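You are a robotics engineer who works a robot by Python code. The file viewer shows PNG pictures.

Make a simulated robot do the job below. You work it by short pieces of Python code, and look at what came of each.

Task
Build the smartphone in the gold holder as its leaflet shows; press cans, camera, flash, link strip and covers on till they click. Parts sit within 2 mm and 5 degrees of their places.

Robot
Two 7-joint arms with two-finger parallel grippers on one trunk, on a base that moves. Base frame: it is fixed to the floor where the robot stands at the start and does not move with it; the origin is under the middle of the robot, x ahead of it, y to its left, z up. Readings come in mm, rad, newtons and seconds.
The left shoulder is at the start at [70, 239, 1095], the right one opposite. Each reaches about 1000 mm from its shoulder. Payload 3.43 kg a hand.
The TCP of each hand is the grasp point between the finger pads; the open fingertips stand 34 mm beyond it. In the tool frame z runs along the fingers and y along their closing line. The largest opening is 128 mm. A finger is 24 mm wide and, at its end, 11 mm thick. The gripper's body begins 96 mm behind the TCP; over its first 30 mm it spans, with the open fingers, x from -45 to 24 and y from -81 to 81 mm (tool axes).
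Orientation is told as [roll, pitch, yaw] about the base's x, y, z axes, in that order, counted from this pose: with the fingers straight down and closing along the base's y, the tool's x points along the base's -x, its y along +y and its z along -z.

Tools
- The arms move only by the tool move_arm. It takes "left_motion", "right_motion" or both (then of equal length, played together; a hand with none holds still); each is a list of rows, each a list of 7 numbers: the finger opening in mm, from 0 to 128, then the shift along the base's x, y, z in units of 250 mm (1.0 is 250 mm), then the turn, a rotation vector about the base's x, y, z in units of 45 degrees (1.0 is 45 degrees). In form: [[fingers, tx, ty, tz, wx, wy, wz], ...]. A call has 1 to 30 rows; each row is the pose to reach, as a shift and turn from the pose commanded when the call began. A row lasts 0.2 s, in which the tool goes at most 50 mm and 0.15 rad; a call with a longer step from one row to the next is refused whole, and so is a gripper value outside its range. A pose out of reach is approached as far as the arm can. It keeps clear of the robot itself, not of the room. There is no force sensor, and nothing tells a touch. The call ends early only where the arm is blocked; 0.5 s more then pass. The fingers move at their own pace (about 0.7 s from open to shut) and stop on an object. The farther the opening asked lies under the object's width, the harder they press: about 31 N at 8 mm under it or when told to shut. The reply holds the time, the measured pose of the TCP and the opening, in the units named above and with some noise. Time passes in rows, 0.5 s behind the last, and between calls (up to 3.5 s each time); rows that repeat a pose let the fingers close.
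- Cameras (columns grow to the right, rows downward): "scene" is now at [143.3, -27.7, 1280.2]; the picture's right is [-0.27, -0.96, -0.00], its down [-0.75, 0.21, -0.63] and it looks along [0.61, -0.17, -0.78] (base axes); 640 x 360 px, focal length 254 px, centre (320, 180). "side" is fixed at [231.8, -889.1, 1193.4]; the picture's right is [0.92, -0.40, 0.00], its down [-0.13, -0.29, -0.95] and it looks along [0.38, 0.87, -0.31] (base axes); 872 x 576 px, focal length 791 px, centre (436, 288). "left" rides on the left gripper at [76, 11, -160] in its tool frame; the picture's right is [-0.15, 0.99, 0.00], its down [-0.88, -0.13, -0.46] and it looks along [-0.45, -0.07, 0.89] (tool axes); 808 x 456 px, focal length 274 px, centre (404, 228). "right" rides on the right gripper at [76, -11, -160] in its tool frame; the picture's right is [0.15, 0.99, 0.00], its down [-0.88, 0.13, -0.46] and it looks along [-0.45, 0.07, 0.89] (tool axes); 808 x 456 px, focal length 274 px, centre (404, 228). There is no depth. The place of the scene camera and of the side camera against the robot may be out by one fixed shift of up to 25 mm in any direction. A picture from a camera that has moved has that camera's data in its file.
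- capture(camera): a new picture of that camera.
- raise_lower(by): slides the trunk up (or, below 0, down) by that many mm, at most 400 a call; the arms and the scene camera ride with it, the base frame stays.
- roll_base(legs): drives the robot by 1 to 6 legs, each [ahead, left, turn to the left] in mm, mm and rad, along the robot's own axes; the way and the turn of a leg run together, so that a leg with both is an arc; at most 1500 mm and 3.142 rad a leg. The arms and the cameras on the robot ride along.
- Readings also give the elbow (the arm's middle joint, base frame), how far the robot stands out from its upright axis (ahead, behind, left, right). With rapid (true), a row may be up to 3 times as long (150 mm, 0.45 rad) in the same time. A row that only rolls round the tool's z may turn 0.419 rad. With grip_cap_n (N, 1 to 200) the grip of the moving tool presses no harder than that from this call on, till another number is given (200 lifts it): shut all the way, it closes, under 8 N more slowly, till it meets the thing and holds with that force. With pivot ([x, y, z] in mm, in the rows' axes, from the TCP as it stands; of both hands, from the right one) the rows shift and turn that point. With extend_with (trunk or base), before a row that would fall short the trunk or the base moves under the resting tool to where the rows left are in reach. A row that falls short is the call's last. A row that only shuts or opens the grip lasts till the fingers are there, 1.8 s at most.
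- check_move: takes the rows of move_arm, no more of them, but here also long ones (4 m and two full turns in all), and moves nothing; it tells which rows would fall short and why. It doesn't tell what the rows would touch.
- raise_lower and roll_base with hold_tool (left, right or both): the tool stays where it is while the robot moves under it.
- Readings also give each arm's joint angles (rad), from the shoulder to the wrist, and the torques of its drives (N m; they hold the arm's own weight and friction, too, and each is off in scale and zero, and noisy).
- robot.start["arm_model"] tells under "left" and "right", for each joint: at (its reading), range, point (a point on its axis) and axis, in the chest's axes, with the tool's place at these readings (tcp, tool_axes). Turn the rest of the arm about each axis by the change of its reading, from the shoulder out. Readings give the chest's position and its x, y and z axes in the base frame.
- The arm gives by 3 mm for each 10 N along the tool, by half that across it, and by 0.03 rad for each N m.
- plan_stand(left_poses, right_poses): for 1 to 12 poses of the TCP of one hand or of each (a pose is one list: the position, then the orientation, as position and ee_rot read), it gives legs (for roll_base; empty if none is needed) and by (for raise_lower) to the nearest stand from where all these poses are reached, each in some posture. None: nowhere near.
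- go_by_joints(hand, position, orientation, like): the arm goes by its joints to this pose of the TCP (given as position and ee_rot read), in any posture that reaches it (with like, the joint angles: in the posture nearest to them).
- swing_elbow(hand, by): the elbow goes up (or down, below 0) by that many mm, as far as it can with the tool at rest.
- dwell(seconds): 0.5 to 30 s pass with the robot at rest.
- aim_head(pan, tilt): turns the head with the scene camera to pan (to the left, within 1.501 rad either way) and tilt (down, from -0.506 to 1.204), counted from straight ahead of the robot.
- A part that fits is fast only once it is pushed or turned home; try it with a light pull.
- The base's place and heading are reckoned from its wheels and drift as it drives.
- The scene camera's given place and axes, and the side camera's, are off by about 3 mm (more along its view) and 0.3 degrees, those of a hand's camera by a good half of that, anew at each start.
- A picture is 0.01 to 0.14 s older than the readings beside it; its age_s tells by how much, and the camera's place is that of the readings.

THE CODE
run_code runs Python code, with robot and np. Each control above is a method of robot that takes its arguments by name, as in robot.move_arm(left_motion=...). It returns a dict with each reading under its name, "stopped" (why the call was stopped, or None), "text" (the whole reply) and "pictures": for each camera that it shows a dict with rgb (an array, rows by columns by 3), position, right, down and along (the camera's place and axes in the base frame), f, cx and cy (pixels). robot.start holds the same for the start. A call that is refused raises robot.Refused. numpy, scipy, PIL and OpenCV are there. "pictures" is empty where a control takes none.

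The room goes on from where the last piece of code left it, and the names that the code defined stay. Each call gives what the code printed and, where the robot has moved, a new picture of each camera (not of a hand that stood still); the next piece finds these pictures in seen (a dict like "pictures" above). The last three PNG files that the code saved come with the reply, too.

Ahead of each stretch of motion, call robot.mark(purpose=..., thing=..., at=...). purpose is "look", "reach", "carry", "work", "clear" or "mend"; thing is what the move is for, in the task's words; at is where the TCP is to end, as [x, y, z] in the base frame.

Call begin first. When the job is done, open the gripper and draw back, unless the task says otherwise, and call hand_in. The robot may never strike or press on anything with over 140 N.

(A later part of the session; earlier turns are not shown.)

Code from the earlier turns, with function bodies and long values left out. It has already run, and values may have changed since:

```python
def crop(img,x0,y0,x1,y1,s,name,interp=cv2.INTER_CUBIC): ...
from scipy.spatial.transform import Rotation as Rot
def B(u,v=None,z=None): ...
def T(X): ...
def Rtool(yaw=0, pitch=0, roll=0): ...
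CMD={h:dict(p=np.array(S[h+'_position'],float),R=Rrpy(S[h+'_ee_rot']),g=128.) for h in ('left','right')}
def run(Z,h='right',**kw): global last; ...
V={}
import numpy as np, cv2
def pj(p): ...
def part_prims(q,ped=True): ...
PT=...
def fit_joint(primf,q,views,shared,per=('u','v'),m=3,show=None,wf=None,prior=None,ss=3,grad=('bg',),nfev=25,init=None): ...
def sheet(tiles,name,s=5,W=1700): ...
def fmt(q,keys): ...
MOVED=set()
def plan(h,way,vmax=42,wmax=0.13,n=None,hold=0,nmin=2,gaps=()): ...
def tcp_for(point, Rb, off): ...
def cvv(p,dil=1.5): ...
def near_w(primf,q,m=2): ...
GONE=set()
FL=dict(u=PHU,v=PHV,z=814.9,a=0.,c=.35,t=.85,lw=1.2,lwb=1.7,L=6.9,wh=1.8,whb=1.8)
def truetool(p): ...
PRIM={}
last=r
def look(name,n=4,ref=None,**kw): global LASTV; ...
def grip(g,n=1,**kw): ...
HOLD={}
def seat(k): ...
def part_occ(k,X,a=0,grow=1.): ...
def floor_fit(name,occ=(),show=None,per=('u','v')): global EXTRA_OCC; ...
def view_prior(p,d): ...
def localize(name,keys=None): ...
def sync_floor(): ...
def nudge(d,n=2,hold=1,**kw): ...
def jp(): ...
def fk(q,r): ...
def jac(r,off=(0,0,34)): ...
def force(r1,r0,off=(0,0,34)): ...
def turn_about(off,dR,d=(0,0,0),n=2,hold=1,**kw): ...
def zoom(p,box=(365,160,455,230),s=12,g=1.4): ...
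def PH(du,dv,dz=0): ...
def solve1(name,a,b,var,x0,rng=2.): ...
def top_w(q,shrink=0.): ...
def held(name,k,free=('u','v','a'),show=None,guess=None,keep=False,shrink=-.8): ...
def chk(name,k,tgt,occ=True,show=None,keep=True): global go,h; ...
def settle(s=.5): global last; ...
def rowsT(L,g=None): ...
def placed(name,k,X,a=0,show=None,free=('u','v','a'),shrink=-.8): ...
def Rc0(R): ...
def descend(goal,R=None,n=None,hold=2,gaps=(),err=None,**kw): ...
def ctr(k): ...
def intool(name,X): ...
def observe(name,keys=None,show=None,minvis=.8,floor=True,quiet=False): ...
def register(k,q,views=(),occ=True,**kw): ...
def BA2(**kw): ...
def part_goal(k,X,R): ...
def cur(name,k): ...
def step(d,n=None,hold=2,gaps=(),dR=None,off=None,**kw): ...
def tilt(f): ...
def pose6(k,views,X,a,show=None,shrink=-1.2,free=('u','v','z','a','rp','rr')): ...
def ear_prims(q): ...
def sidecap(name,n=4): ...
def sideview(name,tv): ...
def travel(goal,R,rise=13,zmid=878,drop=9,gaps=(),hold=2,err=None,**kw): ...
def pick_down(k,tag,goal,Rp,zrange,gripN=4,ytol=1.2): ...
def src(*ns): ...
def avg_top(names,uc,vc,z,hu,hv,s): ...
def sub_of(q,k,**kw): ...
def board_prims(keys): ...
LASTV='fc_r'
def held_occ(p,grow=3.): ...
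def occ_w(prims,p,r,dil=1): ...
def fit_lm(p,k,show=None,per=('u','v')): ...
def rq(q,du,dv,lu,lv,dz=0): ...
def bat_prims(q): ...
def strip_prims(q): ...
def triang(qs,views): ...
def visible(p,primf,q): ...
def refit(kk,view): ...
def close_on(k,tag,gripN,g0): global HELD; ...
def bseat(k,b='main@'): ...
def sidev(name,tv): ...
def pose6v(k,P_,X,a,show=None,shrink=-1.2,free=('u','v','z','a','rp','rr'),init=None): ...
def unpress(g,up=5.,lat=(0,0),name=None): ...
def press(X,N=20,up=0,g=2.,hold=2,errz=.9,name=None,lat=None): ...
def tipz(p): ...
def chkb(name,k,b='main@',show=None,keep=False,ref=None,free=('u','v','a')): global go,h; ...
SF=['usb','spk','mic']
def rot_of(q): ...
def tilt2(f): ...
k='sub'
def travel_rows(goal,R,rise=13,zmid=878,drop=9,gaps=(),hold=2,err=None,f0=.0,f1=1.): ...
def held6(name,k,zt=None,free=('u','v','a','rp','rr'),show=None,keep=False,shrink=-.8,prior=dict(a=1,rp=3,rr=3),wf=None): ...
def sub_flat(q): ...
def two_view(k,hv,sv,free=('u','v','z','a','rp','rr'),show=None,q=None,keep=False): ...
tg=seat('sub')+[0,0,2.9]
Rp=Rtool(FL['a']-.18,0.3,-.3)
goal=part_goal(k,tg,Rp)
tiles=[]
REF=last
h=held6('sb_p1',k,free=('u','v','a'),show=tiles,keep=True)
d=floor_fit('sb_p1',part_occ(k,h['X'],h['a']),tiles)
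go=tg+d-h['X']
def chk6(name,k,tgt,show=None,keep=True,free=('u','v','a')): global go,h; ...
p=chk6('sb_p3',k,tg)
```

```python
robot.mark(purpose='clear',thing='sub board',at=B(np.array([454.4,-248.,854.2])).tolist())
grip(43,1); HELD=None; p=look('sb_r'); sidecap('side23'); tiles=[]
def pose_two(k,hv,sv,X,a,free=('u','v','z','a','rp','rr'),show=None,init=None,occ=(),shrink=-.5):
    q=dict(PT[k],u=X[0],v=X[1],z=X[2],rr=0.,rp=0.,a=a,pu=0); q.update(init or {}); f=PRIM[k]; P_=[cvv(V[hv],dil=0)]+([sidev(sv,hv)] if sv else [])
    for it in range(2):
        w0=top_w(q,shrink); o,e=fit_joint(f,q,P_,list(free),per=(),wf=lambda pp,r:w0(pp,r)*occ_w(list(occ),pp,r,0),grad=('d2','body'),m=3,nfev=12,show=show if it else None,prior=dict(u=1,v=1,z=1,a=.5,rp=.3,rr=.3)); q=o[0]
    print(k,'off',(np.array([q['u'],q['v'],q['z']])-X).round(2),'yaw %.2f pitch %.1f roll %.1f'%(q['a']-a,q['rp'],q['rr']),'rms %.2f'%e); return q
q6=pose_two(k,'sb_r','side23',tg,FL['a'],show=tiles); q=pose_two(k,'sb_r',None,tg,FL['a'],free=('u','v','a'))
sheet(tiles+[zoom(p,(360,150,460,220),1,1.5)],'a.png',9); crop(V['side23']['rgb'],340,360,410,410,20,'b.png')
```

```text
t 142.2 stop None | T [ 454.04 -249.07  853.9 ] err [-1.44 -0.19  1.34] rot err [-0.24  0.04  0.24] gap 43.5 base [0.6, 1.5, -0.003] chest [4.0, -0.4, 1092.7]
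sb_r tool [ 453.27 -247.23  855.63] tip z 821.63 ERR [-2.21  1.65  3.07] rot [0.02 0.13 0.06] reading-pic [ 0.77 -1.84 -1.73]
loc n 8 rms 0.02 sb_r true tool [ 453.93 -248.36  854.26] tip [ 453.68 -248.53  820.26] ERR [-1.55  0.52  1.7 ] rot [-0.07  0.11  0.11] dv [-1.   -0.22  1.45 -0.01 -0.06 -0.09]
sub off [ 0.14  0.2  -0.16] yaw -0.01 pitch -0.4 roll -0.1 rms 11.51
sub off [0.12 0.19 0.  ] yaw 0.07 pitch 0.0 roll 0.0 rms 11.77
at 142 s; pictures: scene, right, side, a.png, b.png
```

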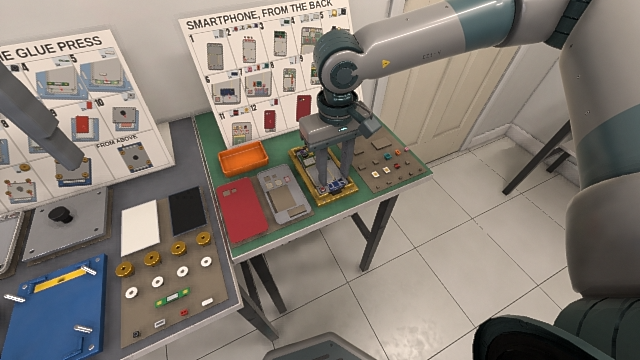

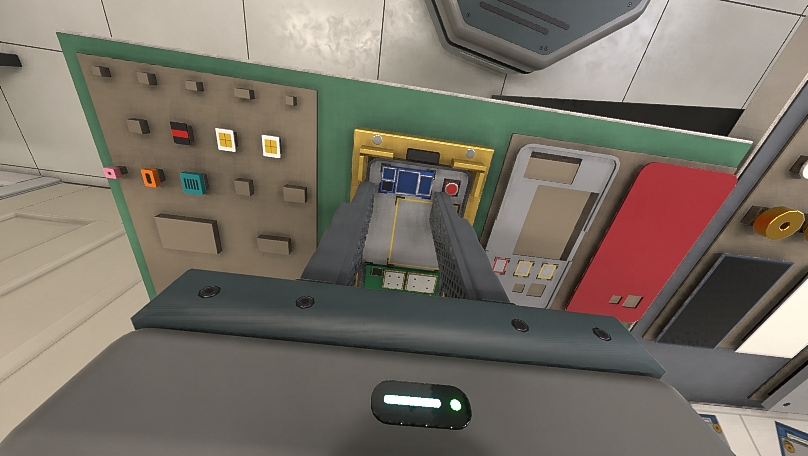

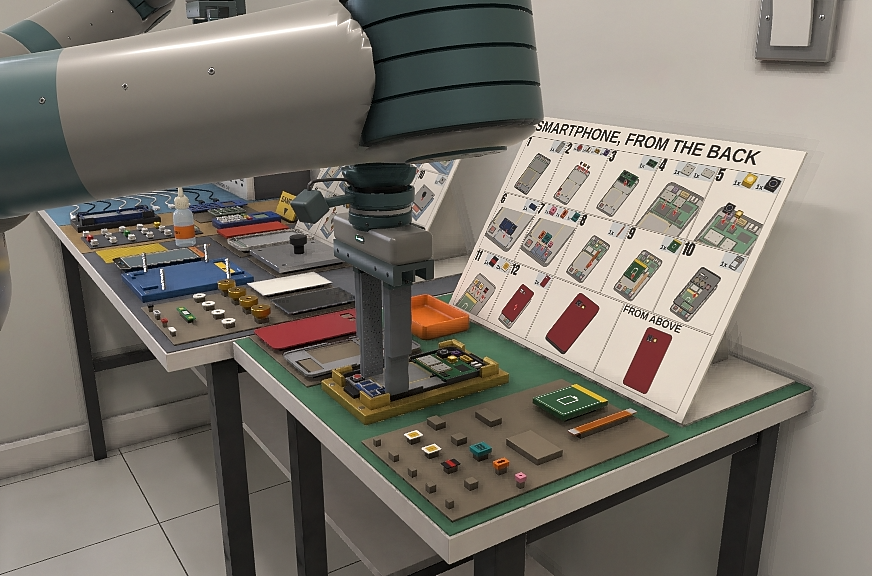

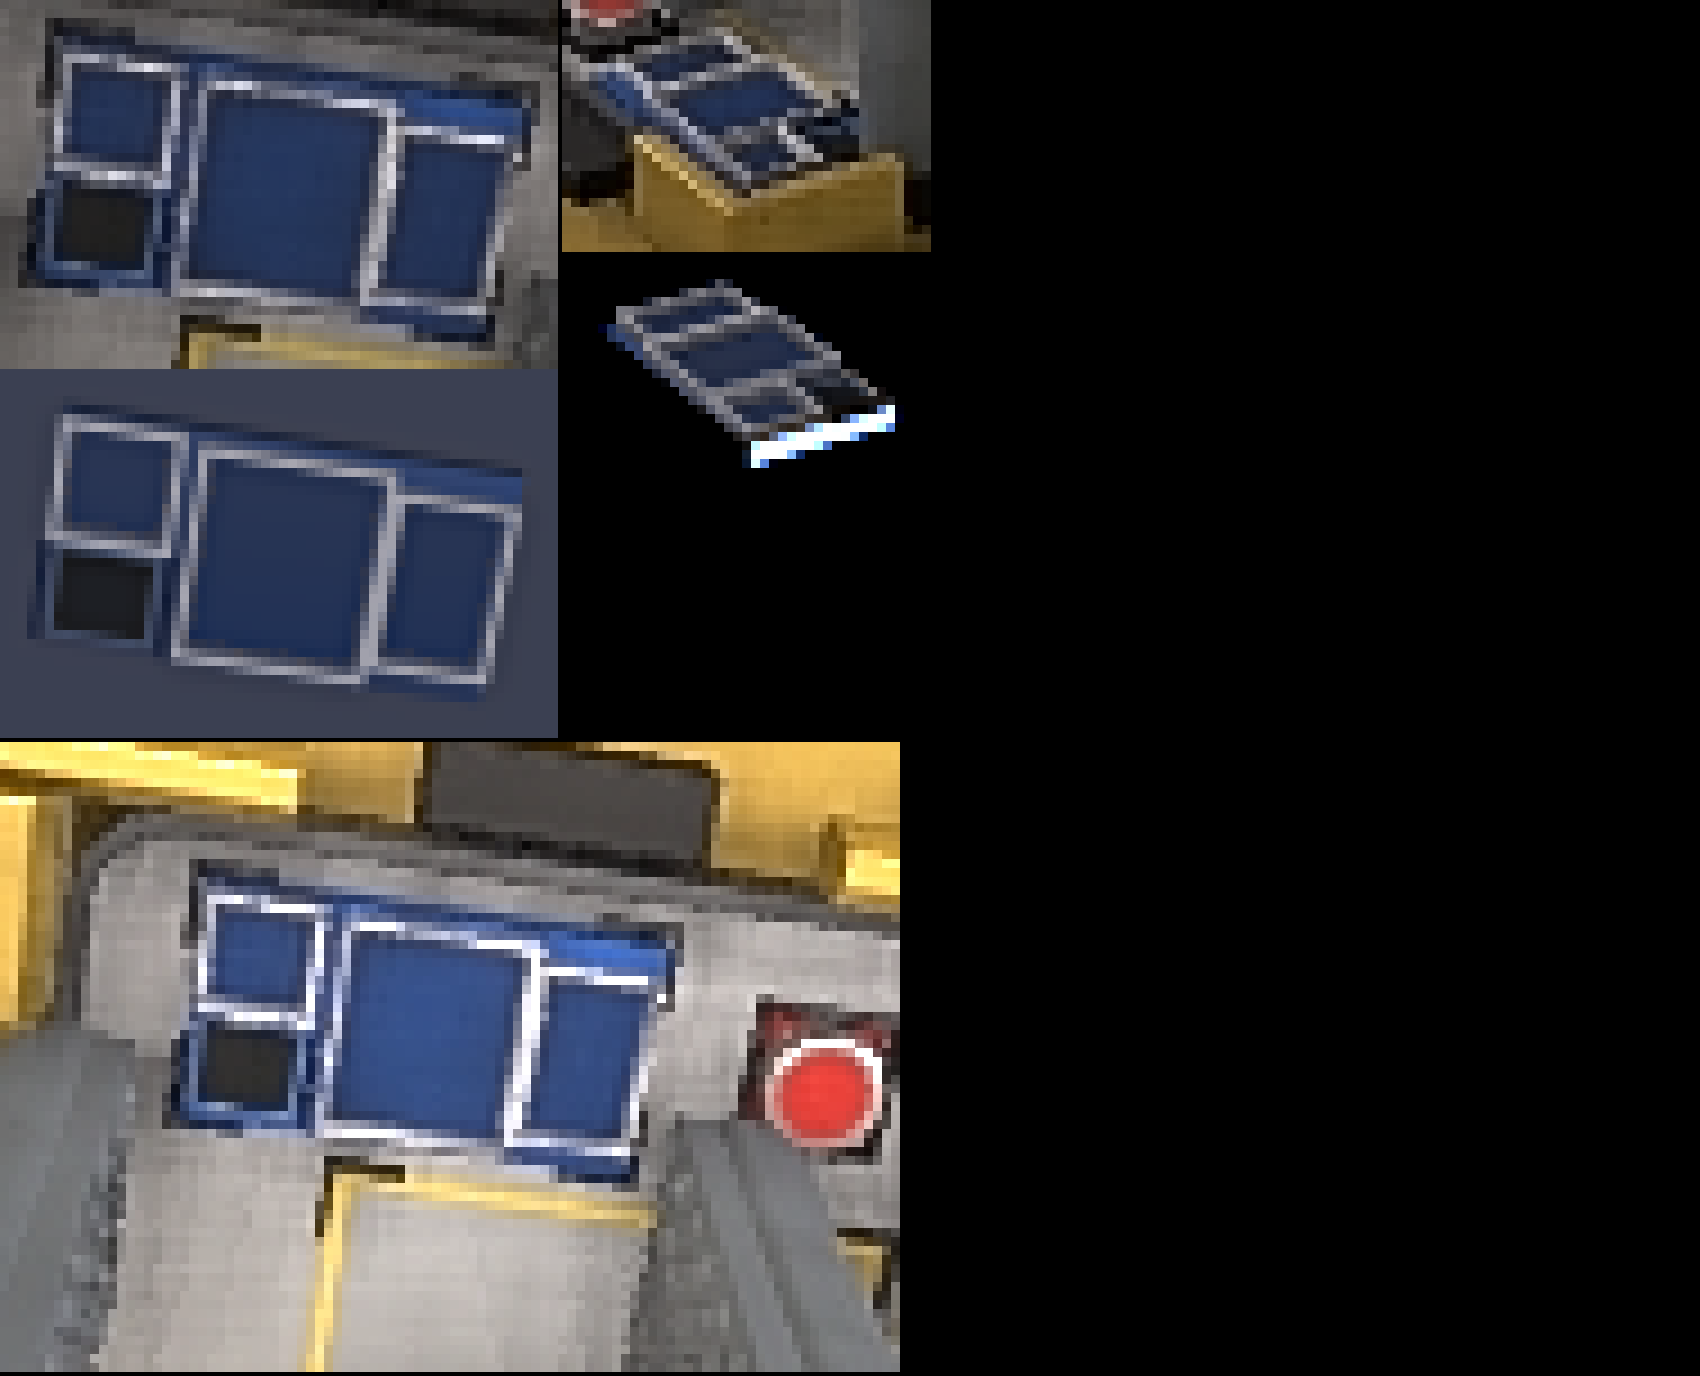

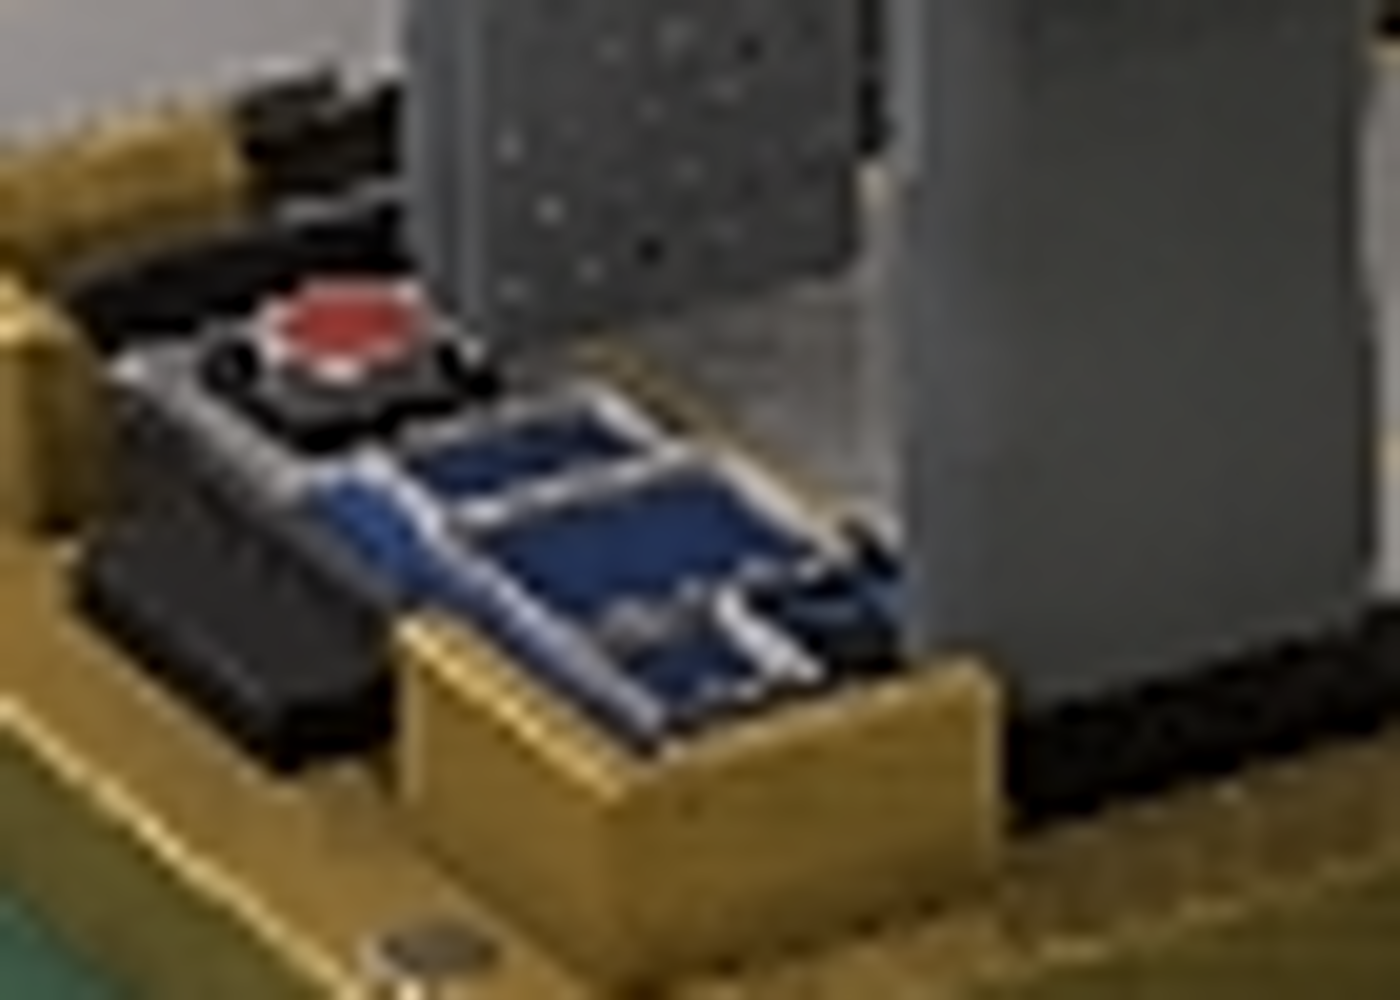

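```python
register('sub',q,['sb_r'],minvis=.3); SBMASK=[]
def trav(goal,R,rise=12,zmid=877,drop=9,gaps=(),hold=2,err=(-1.3,1.,.9),lat=(0,0),f0=0.,f1=1.,**kw):
    c=CMD['right']['p']; g=goal-B(np.array(err,float)); R1=Rc0(R); w=Rot.from_matrix(R1@CMD['right']['R'].T).as_rotvec(); Rf=lambda f:Rot.from_rotvec(w*f).as_matrix()@CMD['right']['R']
    mid=(c+g)/2; mid[2]=max(zmid,c[2]+rise+3,g[2]+drop+3)
    Z=plan('right',[(c+B(np.r_[lat,rise]),Rf(f0)),(mid,Rf(.5)),(g-R[:,2]*drop,Rf(f1)),(g,R1)],hold=hold,gaps=gaps,wmax=.19,vmax=45); print('rows',len(Z)); return run(Z,**kw)
print({kk:(ctr(kk).round(2),fmt(PT[kk],['a','lu','lv','h'])) for kk in SF})
k='mic'; Rp=Rtool(-.25); goal=tcp_for(ctr(k),Rp,[6,0,33.4])
robot.mark(purpose='reach',thing='microphone',at=goal.tolist())
trav(goal+[0,0,6.],Rp,lat=(1,0),gaps=[(4,13.5)],err=(-1.6,.5,.6)); p=look('mi_h',ref='mb_h'); print('in tool',intool('mi_h',ctr(k)).round(2)); jp()
```

```text
{'sub@': (0.0, 0.0)}
{'usb': (array([ 464.6 , -439.9 ,  813.98]), 'a=-0.51 lu=12.95 lv=8.19 h=4.50'), 'spk': (array([ 464.65, -408.92,  813.97]), 'a=-0.24 lu=15.91 lv=14.05 h=4.54'), 'mic': (array([ 464.53, -467.58,  814.  ]), 'a=-0.52 lu=7.41 lv=7.65 h=4.48')}
rows 12
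t 145.0 stop None | T [ 470.49 -467.76  853.9 ] err [-1.65  0.35  1.1 ] rot err [-0.19  0.06  0.09] gap 13.3 base [0.6, 1.5, -0.003] chest [5.0, -0.7, 1094.5]
mi_h tool [ 470.5  -467.88  854.14] tip z 820.14 ERR [-1.64  0.23  1.34] rot [-0.07  0.07  0.05] reading-pic [-0.01  0.13 -0.24]
loc n 15 rms 0.09 mi_h true tool [ 470.32 -467.44  853.42] tip [ 470.18 -467.4   819.42] ERR [-1.82  0.67  0.61] rot [-0.02  0.24  0.1 ] dv [ 0.19  0.05  0.6   0.16  0.09 -0.01]
in tool [ 5.62 -0.2  39.44]
[1.833, 1.084, -1.927, 1.946, -1.504, 1.412, -2.477] [17.68, -3.6, 8.95, -1.17, 0.06, -0.25, 0.0] [295.2, -603.0, 1144.5]
at 145 s; pictures: scene, right, side
```

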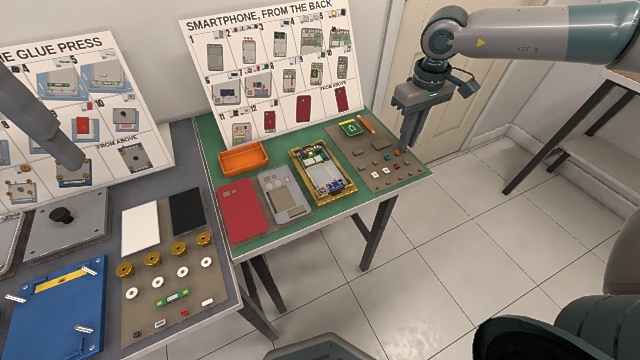

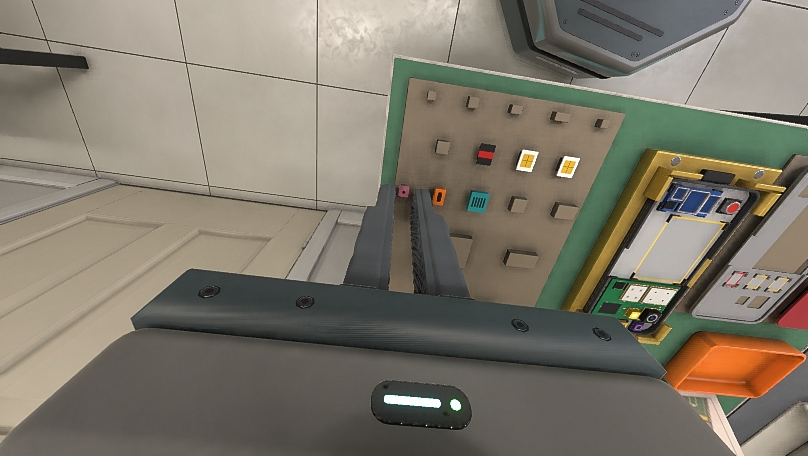

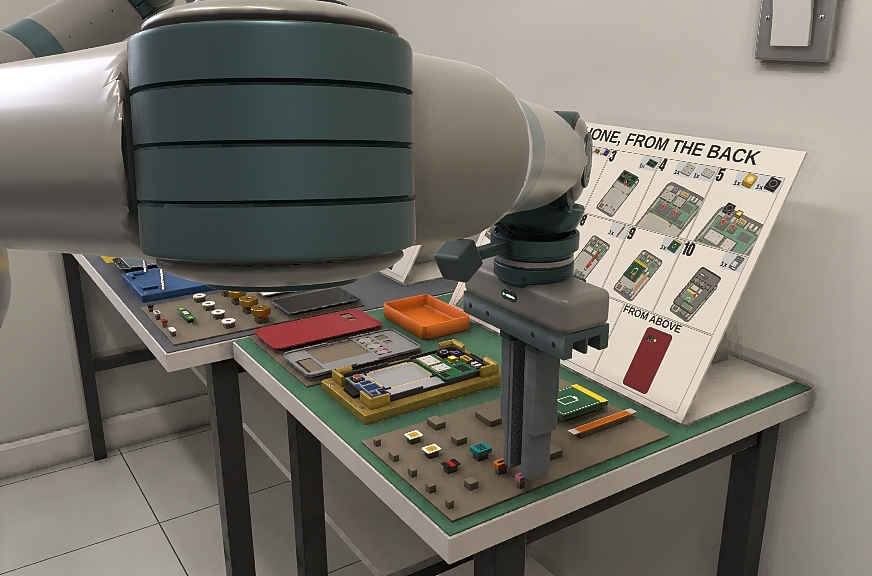

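```python
tiles=[]; vs=[cvv(V[n]) for n in ['mi_h','fl_h','mb_h','sb_h']]+[cvv(V['side23'])]
o,e=fit_joint(part_prims,PT[k],vs,['lu','lv','a','d1'],wf=near_w(part_prims,PT[k],2),show=tiles,nfev=10); print(e,fmt(o[0],['lu','lv','a','d1'])); X=triang(o,vs)
PT[k].update({s:o[0][s] for s in ['lu','lv','d1']},h=4.5)
def close_on(k,tag,gripN,g0,da=0.,free=('u','v')):
    global HELD
    MOVED.add(k); grip(0,1,grip_cap_n=gripN); jp(); p=look(tag+'_g'); g=intool(tag+'_g',ctr(k)); print('in tool',g.round(2))
    HOLD[k]=dict(da=da); held(tag+'_g',k,guess=[g[0],0,(g[2]+min(g0[2],g[2]))/2],show=tiles,free=free); HELD=k; return p
goal=tcp_for(ctr(k),Rp,[6,0,33.4])
p=pick_down(k,'mi',goal,Rp,(32.5,34.05),gripN=4,ytol=1.3)
sheet(tiles+[zoom(V[LASTV],(370,170,440,220),1,1.8)],'a.png',10)
```

```text
6.867933445886825 lu=7.60 lv=7.54 a=0.11 d1=2.26
triang [ 464.5  -467.59  814.01] [0.01, 0.04, 0.0, 0.04, 0.09]
step [ 0.22 -0.17 -6.01]
t 146.1 stop None | T [ 470.2  -468.21  847.2 ] err [-2.15  0.06  0.41] rot err [-0.19 -0.05  0.19] gap 13.3 base [0.6, 1.5, -0.003] chest [5.1, -0.8, 1094.5]
mi_d tool [ 470.78 -468.45  847.87] tip z 813.87 ERR [-1.57 -0.17  1.08] rot [ 0.   -0.01  0.16] reading-pic [-0.58  0.23 -0.67]
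loc n 15 rms 0.08 mi_d true tool [ 470.73 -467.86  847.07] tip [ 470.77 -467.86  813.07] ERR [-1.62  0.41  0.28] rot [-0.02  0.17  0.18] dv [ 0.54  0.22  0.74  0.18  0.01 -0.01]
in tool [ 6.24  0.26 33.06]
t 146.9 stop None | T [ 471.77 -467.98  847.4 ] err [-0.59  0.3   0.61] rot err [-0.13 -0.05  0.3 ] gap 6.8 base [0.6, 1.5, -0.003] chest [5.0, -0.8, 1094.5]
[1.82, 1.084, -1.929, 1.948, -1.518, 1.398, -2.473] [18.08, -2.88, 9.21, -0.87, 0.09, -0.16, 0.0] [291.1, -605.0, 1139.8]
mi_g tool [ 470.76 -466.76  846.94] tip z 812.94 ERR [-1.59  1.52  0.15] rot [0.14 0.11 0.18] reading-pic [ 1.   -1.22  0.46]
loc n 14 rms 0.09 mi_g true tool [ 470.98 -467.18  846.94] tip [ 470.98 -467.15  812.94] ERR [-1.38  1.1   0.15] rot [0.04 0.23 0.19] dv [-0.22  0.54  0.08  0.13 -0.07 -0.05]
in tool [ 6.45 -0.45 32.94]
held mic tool off [ 6.27  0.04 32.94] da 0.00 rms 1.8 at [ 464.72 -467.09  814.  ] yaw -0.16
at 147 s; pictures: scene, right, side, a.png
```

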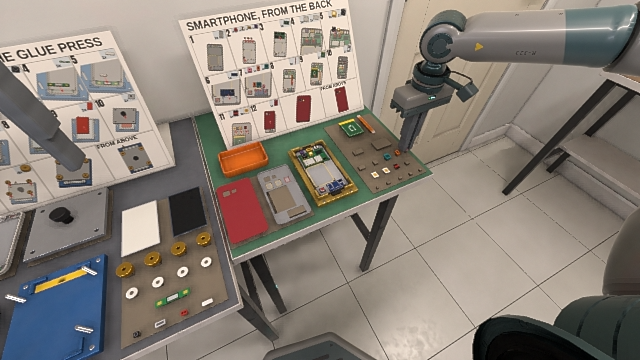

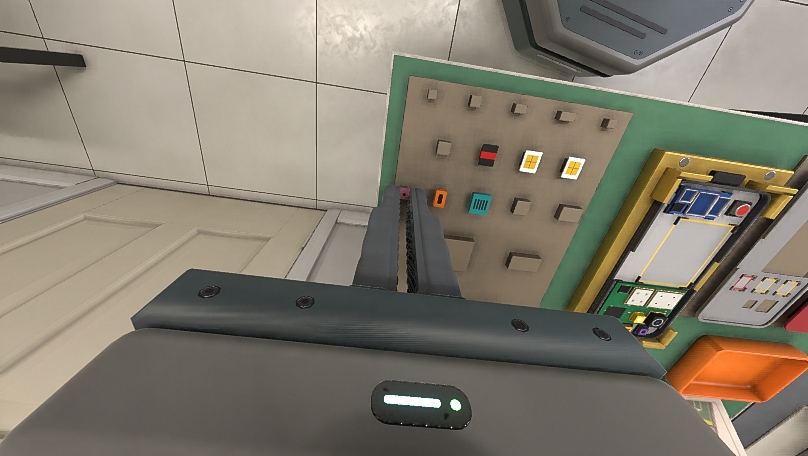

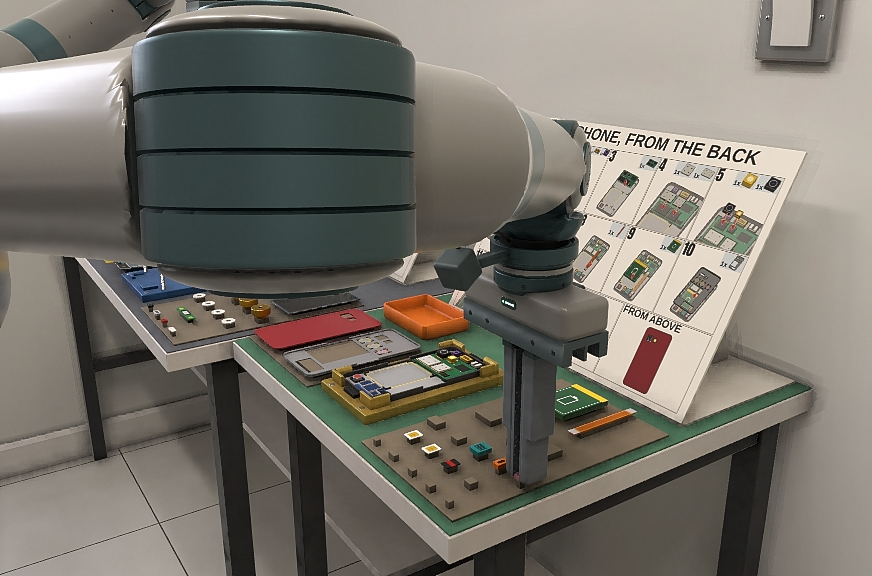

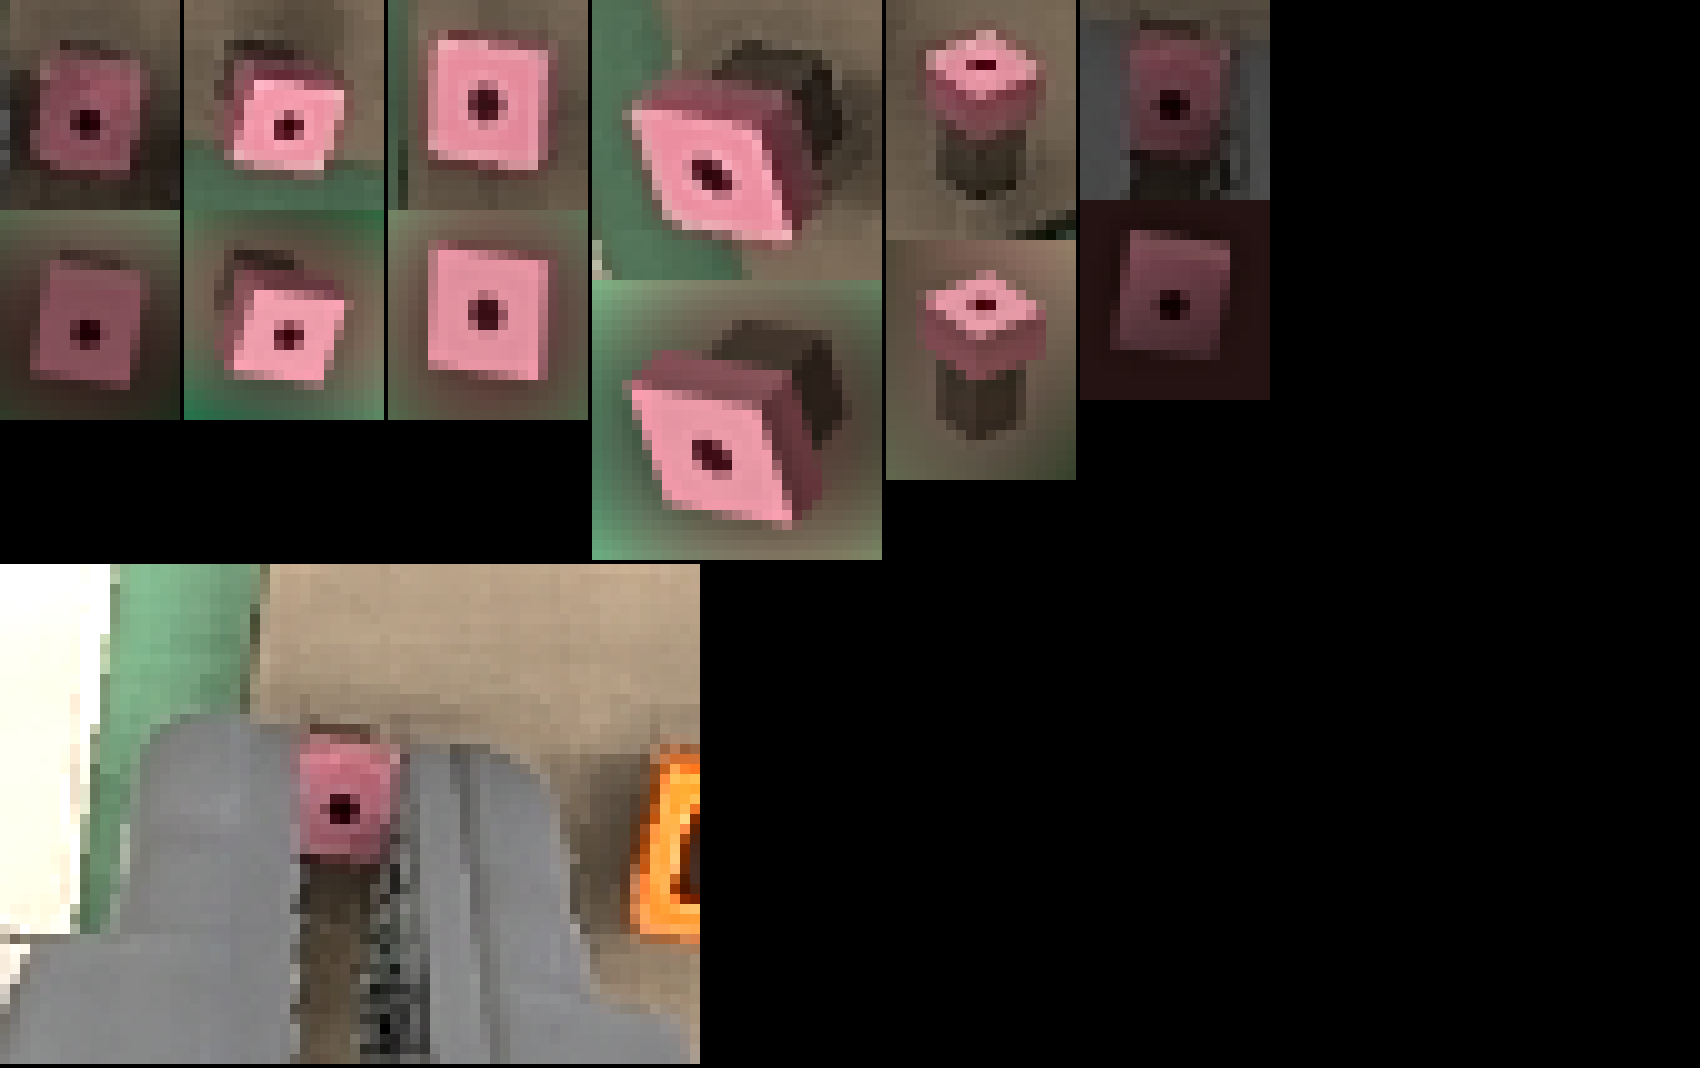

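```python
b='sub@'; a0=PT[b]['a']; tg=bseat(k,b); Rp=Rtool(a0); goal=part_goal(k,tg,Rp); print(tg,T(goal),tg[:2]-[FL['u'],FL['v']])
robot.mark(purpose='carry',thing='microphone',at=goal.tolist())
trav(goal+[0,0,5.8],Rp,zmid=880,drop=11,err=(-1.3,1.,1.)); tiles=[]; p=chkb('mi_p1',k,b,show=tiles,ref='sb_r',free=('u','v')); jp(); REF=last; sheet(tiles+[zoom(p,(360,150,460,220),1,1.5)],'a.png',9)
```

```text
[ 434.80883511 -261.51605979  820.78642916] [ 441.07489217 -261.57943754  853.72406997] [-65.58772757 -22.76688887]
rows 12
t 149.4 stop None | T [ 441.24 -260.74  859.6 ] err [-1.13  1.83  1.08] rot err [-0.2  -0.29  0.17] gap 6.8 base [0.6, 1.5, -0.003] chest [3.4, 0.4, 1096.2]
mi_p1 tool [ 442.32 -262.35  859.91] tip z 825.91 ERR [-0.06  0.23  1.39] rot [-0.12 -0.06  0.01] reading-pic [-1.08  1.6  -0.31]
loc n 10 rms 0.05 mi_p1 true tool [ 441.29 -261.24  859.32] tip [ 441.36 -261.25  825.32] ERR [-1.08  1.34  0.79] rot [-0.1  -0.11  0.06] dv [ 1.14 -1.16  0.13 -0.04  0.04 -0.04]
held mic tool off [ 6.2   0.03 32.94] da 0.00 rms 2.0 at [ 435.16 -261.2   826.37] yaw -0.15
board offset [0.06 0.1  0.  ] to go [-0.29 -0.22 -5.58] dyaw -0.06 tip-floor 11.93
[1.815, 0.735, -1.88, 2.215, -1.517, 1.349, -1.866] [20.67, -1.6, 7.88, -0.49, -0.08, -0.34, -0.06] [400.3, -503.0, 1170.1]
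at 149 s; pictures: scene, right, side, a.png
```

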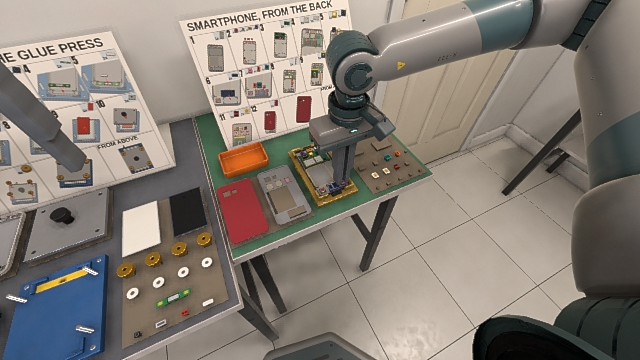

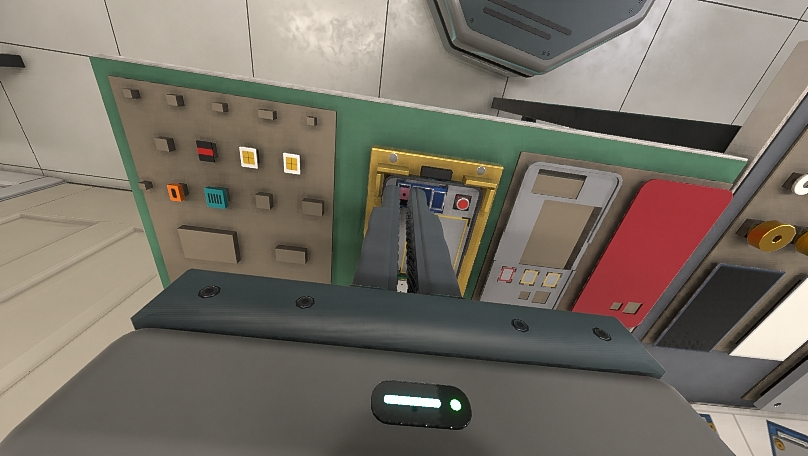

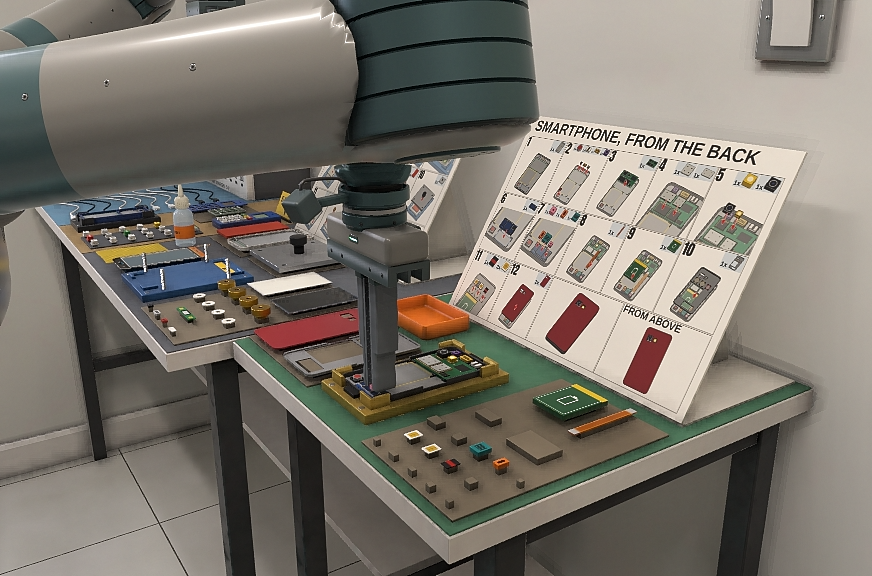

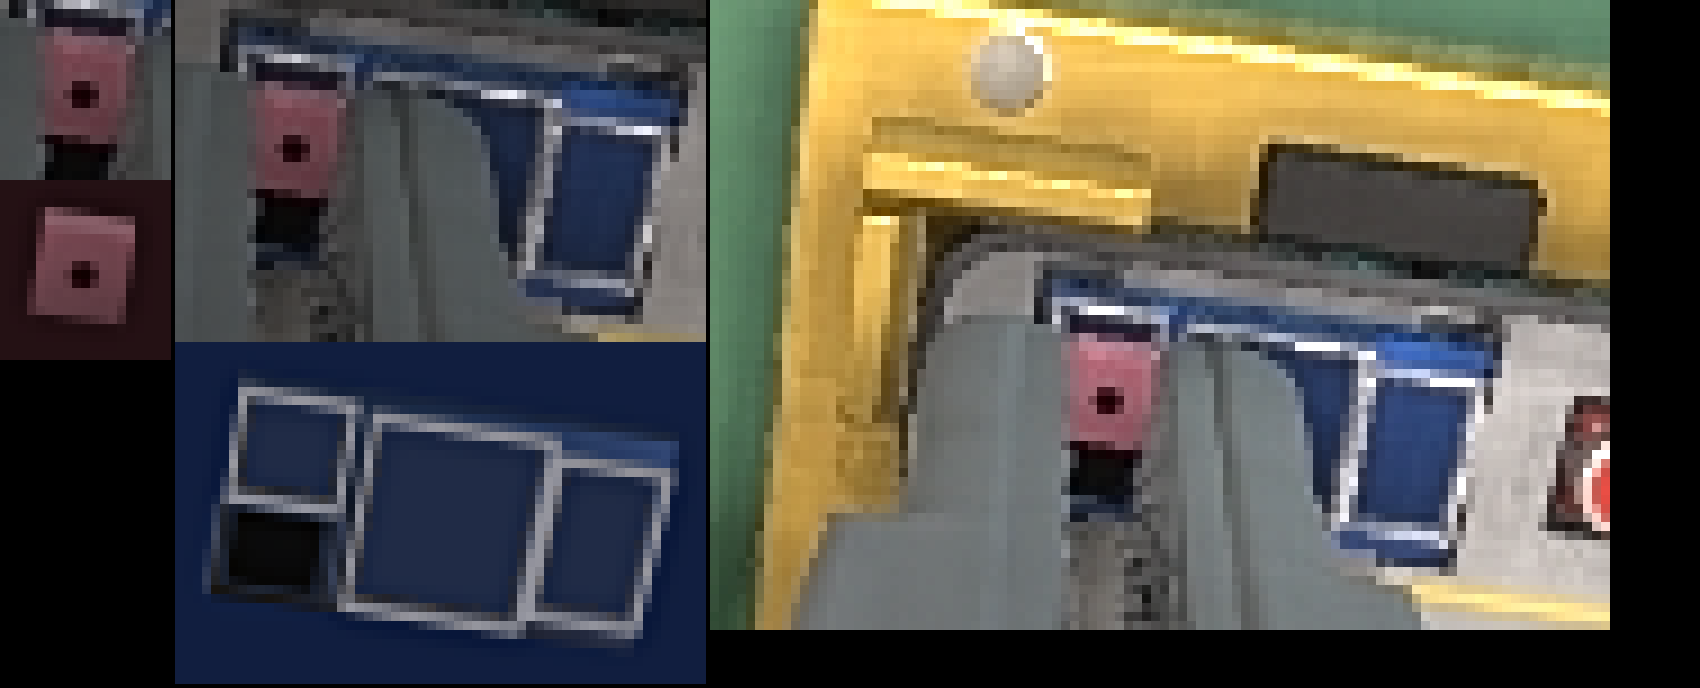

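```python
step([-0.2,-0.05,-3.3],n=2); p=chkb('mi_p2',k,b,keep=True,free=('u','v')); print(force(last,REF)[0].round(1))
```

```text
step [-0.2  -0.05 -3.3 ]
t 150.3 stop None | T [ 440.5  -260.92  855.9 ] err [-1.68  1.71  0.68] rot err [-0.14 -0.11 -0.06] gap 6.8 base [0.6, 1.5, -0.003] chest [3.4, 0.4, 1096.1]
mi_p2 tool [ 440.55 -260.89  856.24] tip z 822.24 ERR [-1.62  1.73  1.02] rot [ 0.07 -0.14 -0.  ] reading-pic [-0.05 -0.03 -0.34]
loc n 10 rms 0.06 mi_p2 true tool [ 440.76 -261.24  855.87] tip [ 440.85 -261.24  821.87] ERR [-1.41  1.39  0.65] rot [-0.08 -0.15  0.06] dv [-0.03  0.01  0.4   0.01 -0.1  -0.13]
held mic tool off [ 6.19  0.04 32.94] da 0.00 rms 1.9 at [ 434.65 -261.19  822.92] yaw -0.15
board offset [0.02 0.14 0.  ] to go [ 0.18 -0.19 -2.13] dyaw -0.06 tip-floor 8.49
[ 0.2 -0.3  0.1]
at 150 s; pictures: scene, right, side
```

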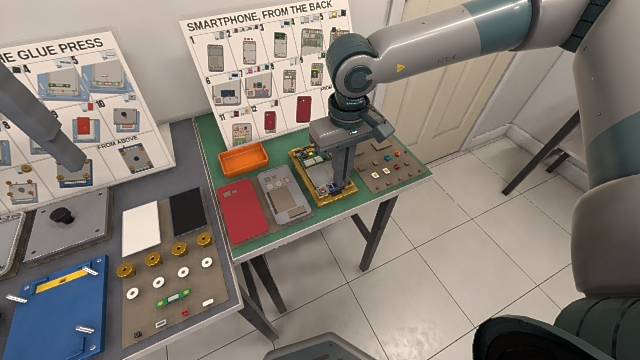

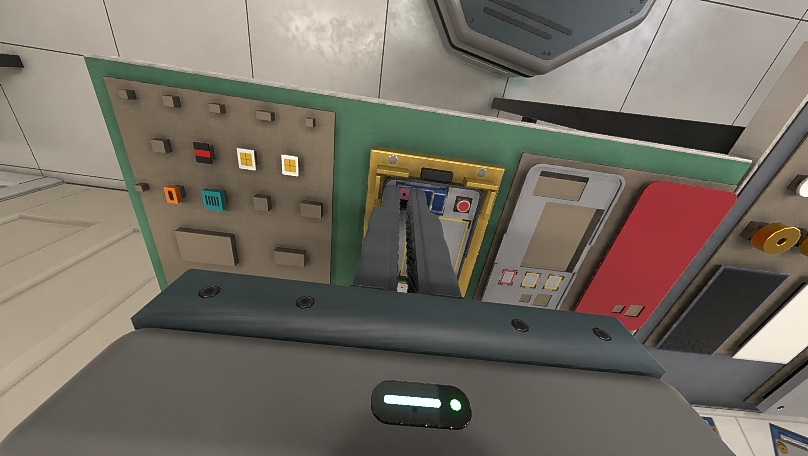

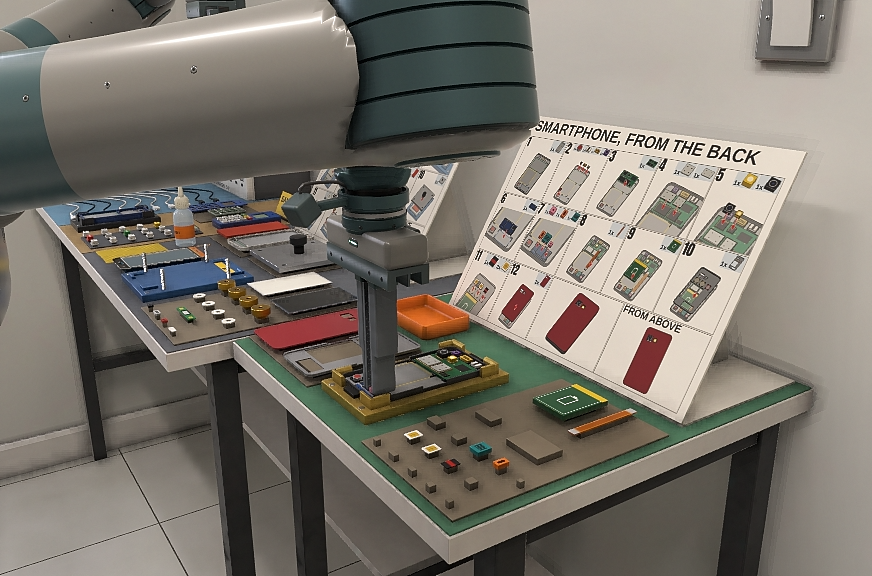

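```python
step([0.1,-0.1,-1.3],n=1); p=chkb('mi_p3',k,b,keep=True,free=('u','v')); F=force(last,REF)[0]; print(F.round(1))
if np.abs(go[:2]).max()<.5 and go[2]>-1.5:
    robot.mark(purpose='clear',thing='microphone',at=truetool(p)[0].tolist()); grip(11,1); HELD=None; PT[b]['mask']=part_occ(k,tg,0,1.5); p=look('mi_r'); tiles=[]; q=placed('mi_r',k,tg,a0,free=('u','v'),show=tiles)
    sheet(tiles+[zoom(V['mi_p3'],(385,170,435,215),1,1.6),zoom(p,(385,170,435,215),1,1.6)],'a.png',12)
```

```text
step [ 0.1 -0.1 -1.3]
t 151.0 stop None | T [ 439.51 -261.36  855.9 ] err [-2.77  1.37  1.98] rot err [-0.2  -0.29  0.05] gap 6.8 base [0.6, 1.5, -0.003] chest [3.3, 0.3, 1096.1]
mi_p3 tool [ 440.32 -261.02  855.73] tip z 821.73 ERR [-1.96  1.71  1.81] rot [-0.09 -0.15  0.06] reading-pic [-0.81 -0.33  0.17]
loc n 9 rms 0.02 mi_p3 true tool [ 440.3  -261.53  855.05] tip [ 440.39 -261.56  821.05] ERR [-1.97  1.2   1.13] rot [-0.13 -0.15  0.05] dv [-0.39 -0.38  0.56  0.   -0.03 -0.02]
held mic tool off [ 6.2   0.03 32.94] da 0.00 rms 2.0 at [ 434.19 -261.5   822.1 ] yaw -0.16
board offset [-0.04  0.13  0.  ] to go [ 0.58  0.12 -1.31] dyaw -0.05 tip-floor 7.67
[-0.5 -0.4  0.3]
at 151 s; pictures: scene, side
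```

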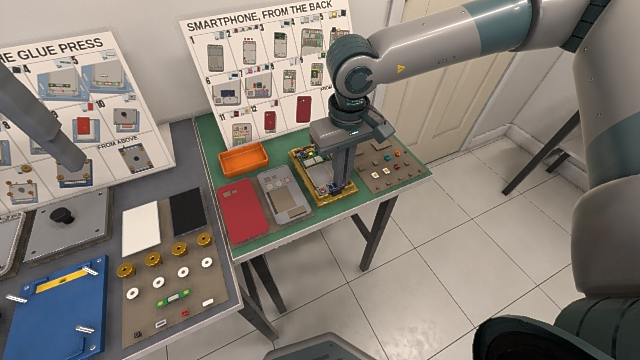

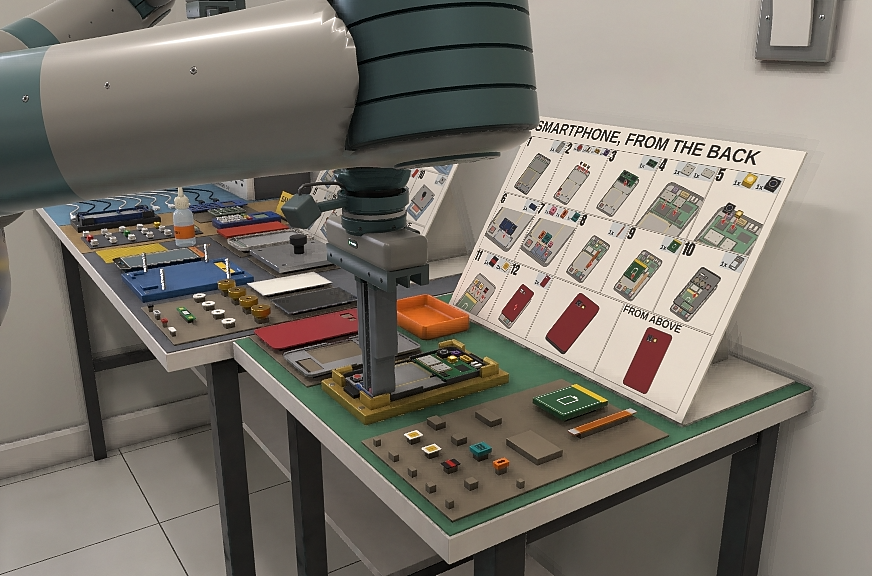

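```python
step([0.5,0.1,-0.5],n=1); p=chkb('mi_p4',k,b,keep=True,free=('u','v')); F=force(last,REF)[0]; print(F.round(1))
if np.abs(go[:2]).max()<.55 and go[2]>-1.5:
    robot.mark(purpose='clear',thing='microphone',at=truetool(p)[0].tolist()); grip(11,1); HELD=None; PT[b]['mask']=part_occ(k,tg,0,1.5); p=look('mi_r'); tiles=[]; q=placed('mi_r',k,tg,a0,free=('u','v'),show=tiles)
    sheet(tiles+[zoom(V['mi_p4'],(385,170,435,215),1,1.6),zoom(p,(385,170,435,215),1,1.6)],'a.png',12)
```

```text
step [ 0.5  0.1 -0.5]
t 151.7 stop None | T [ 440.75 -262.39  854.5 ] err [-2.02  0.24  1.08] rot err [-0.2  -0.29  0.05] gap 6.8 base [0.6, 1.5, -0.003] chest [3.3, 0.4, 1096.1]
mi_p4 tool [ 440.63 -261.51  854.94] tip z 820.94 ERR [-2.15  1.12  1.52] rot [ 0.01 -0.22 -0.05] reading-pic [ 0.12 -0.87 -0.44]
loc n 10 rms 0.06 mi_p4 true tool [ 441.24 -261.63  854.18] tip [ 441.36 -261.64  820.18] ERR [-1.54  1.    0.76] rot [-0.1  -0.21  0.05] dv [-0.05  0.25  0.95  0.02 -0.05 -0.14]
held mic tool off [ 6.2   0.03 32.94] da 0.00 rms 1.9 at [ 435.16 -261.59  821.22] yaw -0.16
board offset [-0.02  0.1   0.  ] to go [-0.37  0.18 -0.44] dyaw -0.05 tip-floor 6.80
[-0.1 -0.2  0.8]
t 152.3 stop None | T [ 440.74 -261.88  854.7 ] err [-2.04  0.75  1.28] rot err [-0.2  -0.17  0.05] gap 10.6 base [0.6, 1.5, -0.003] chest [3.3, 0.4, 1096.1]
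mi_r tool [ 440.61 -261.04  855.15] tip z 821.15 ERR [-2.16  1.59  1.72] rot [ 0.   -0.15 -0.05] reading-pic [ 0.12 -0.83 -0.45]
loc n 10 rms 0.06 mi_r true tool [ 441.21 -261.15  854.35] tip [ 441.3  -261.17  820.35] ERR [-1.56  1.48  0.92] rot [-0.1  -0.15  0.06] dv [-0.05  0.18  0.98  0.01 -0.04 -0.15]
placed mic off seat [ 0.   -0.07  0.  ] yaw 0.00 rms 4.0
at 152 s; pictures: scene, right, side, a.png
```

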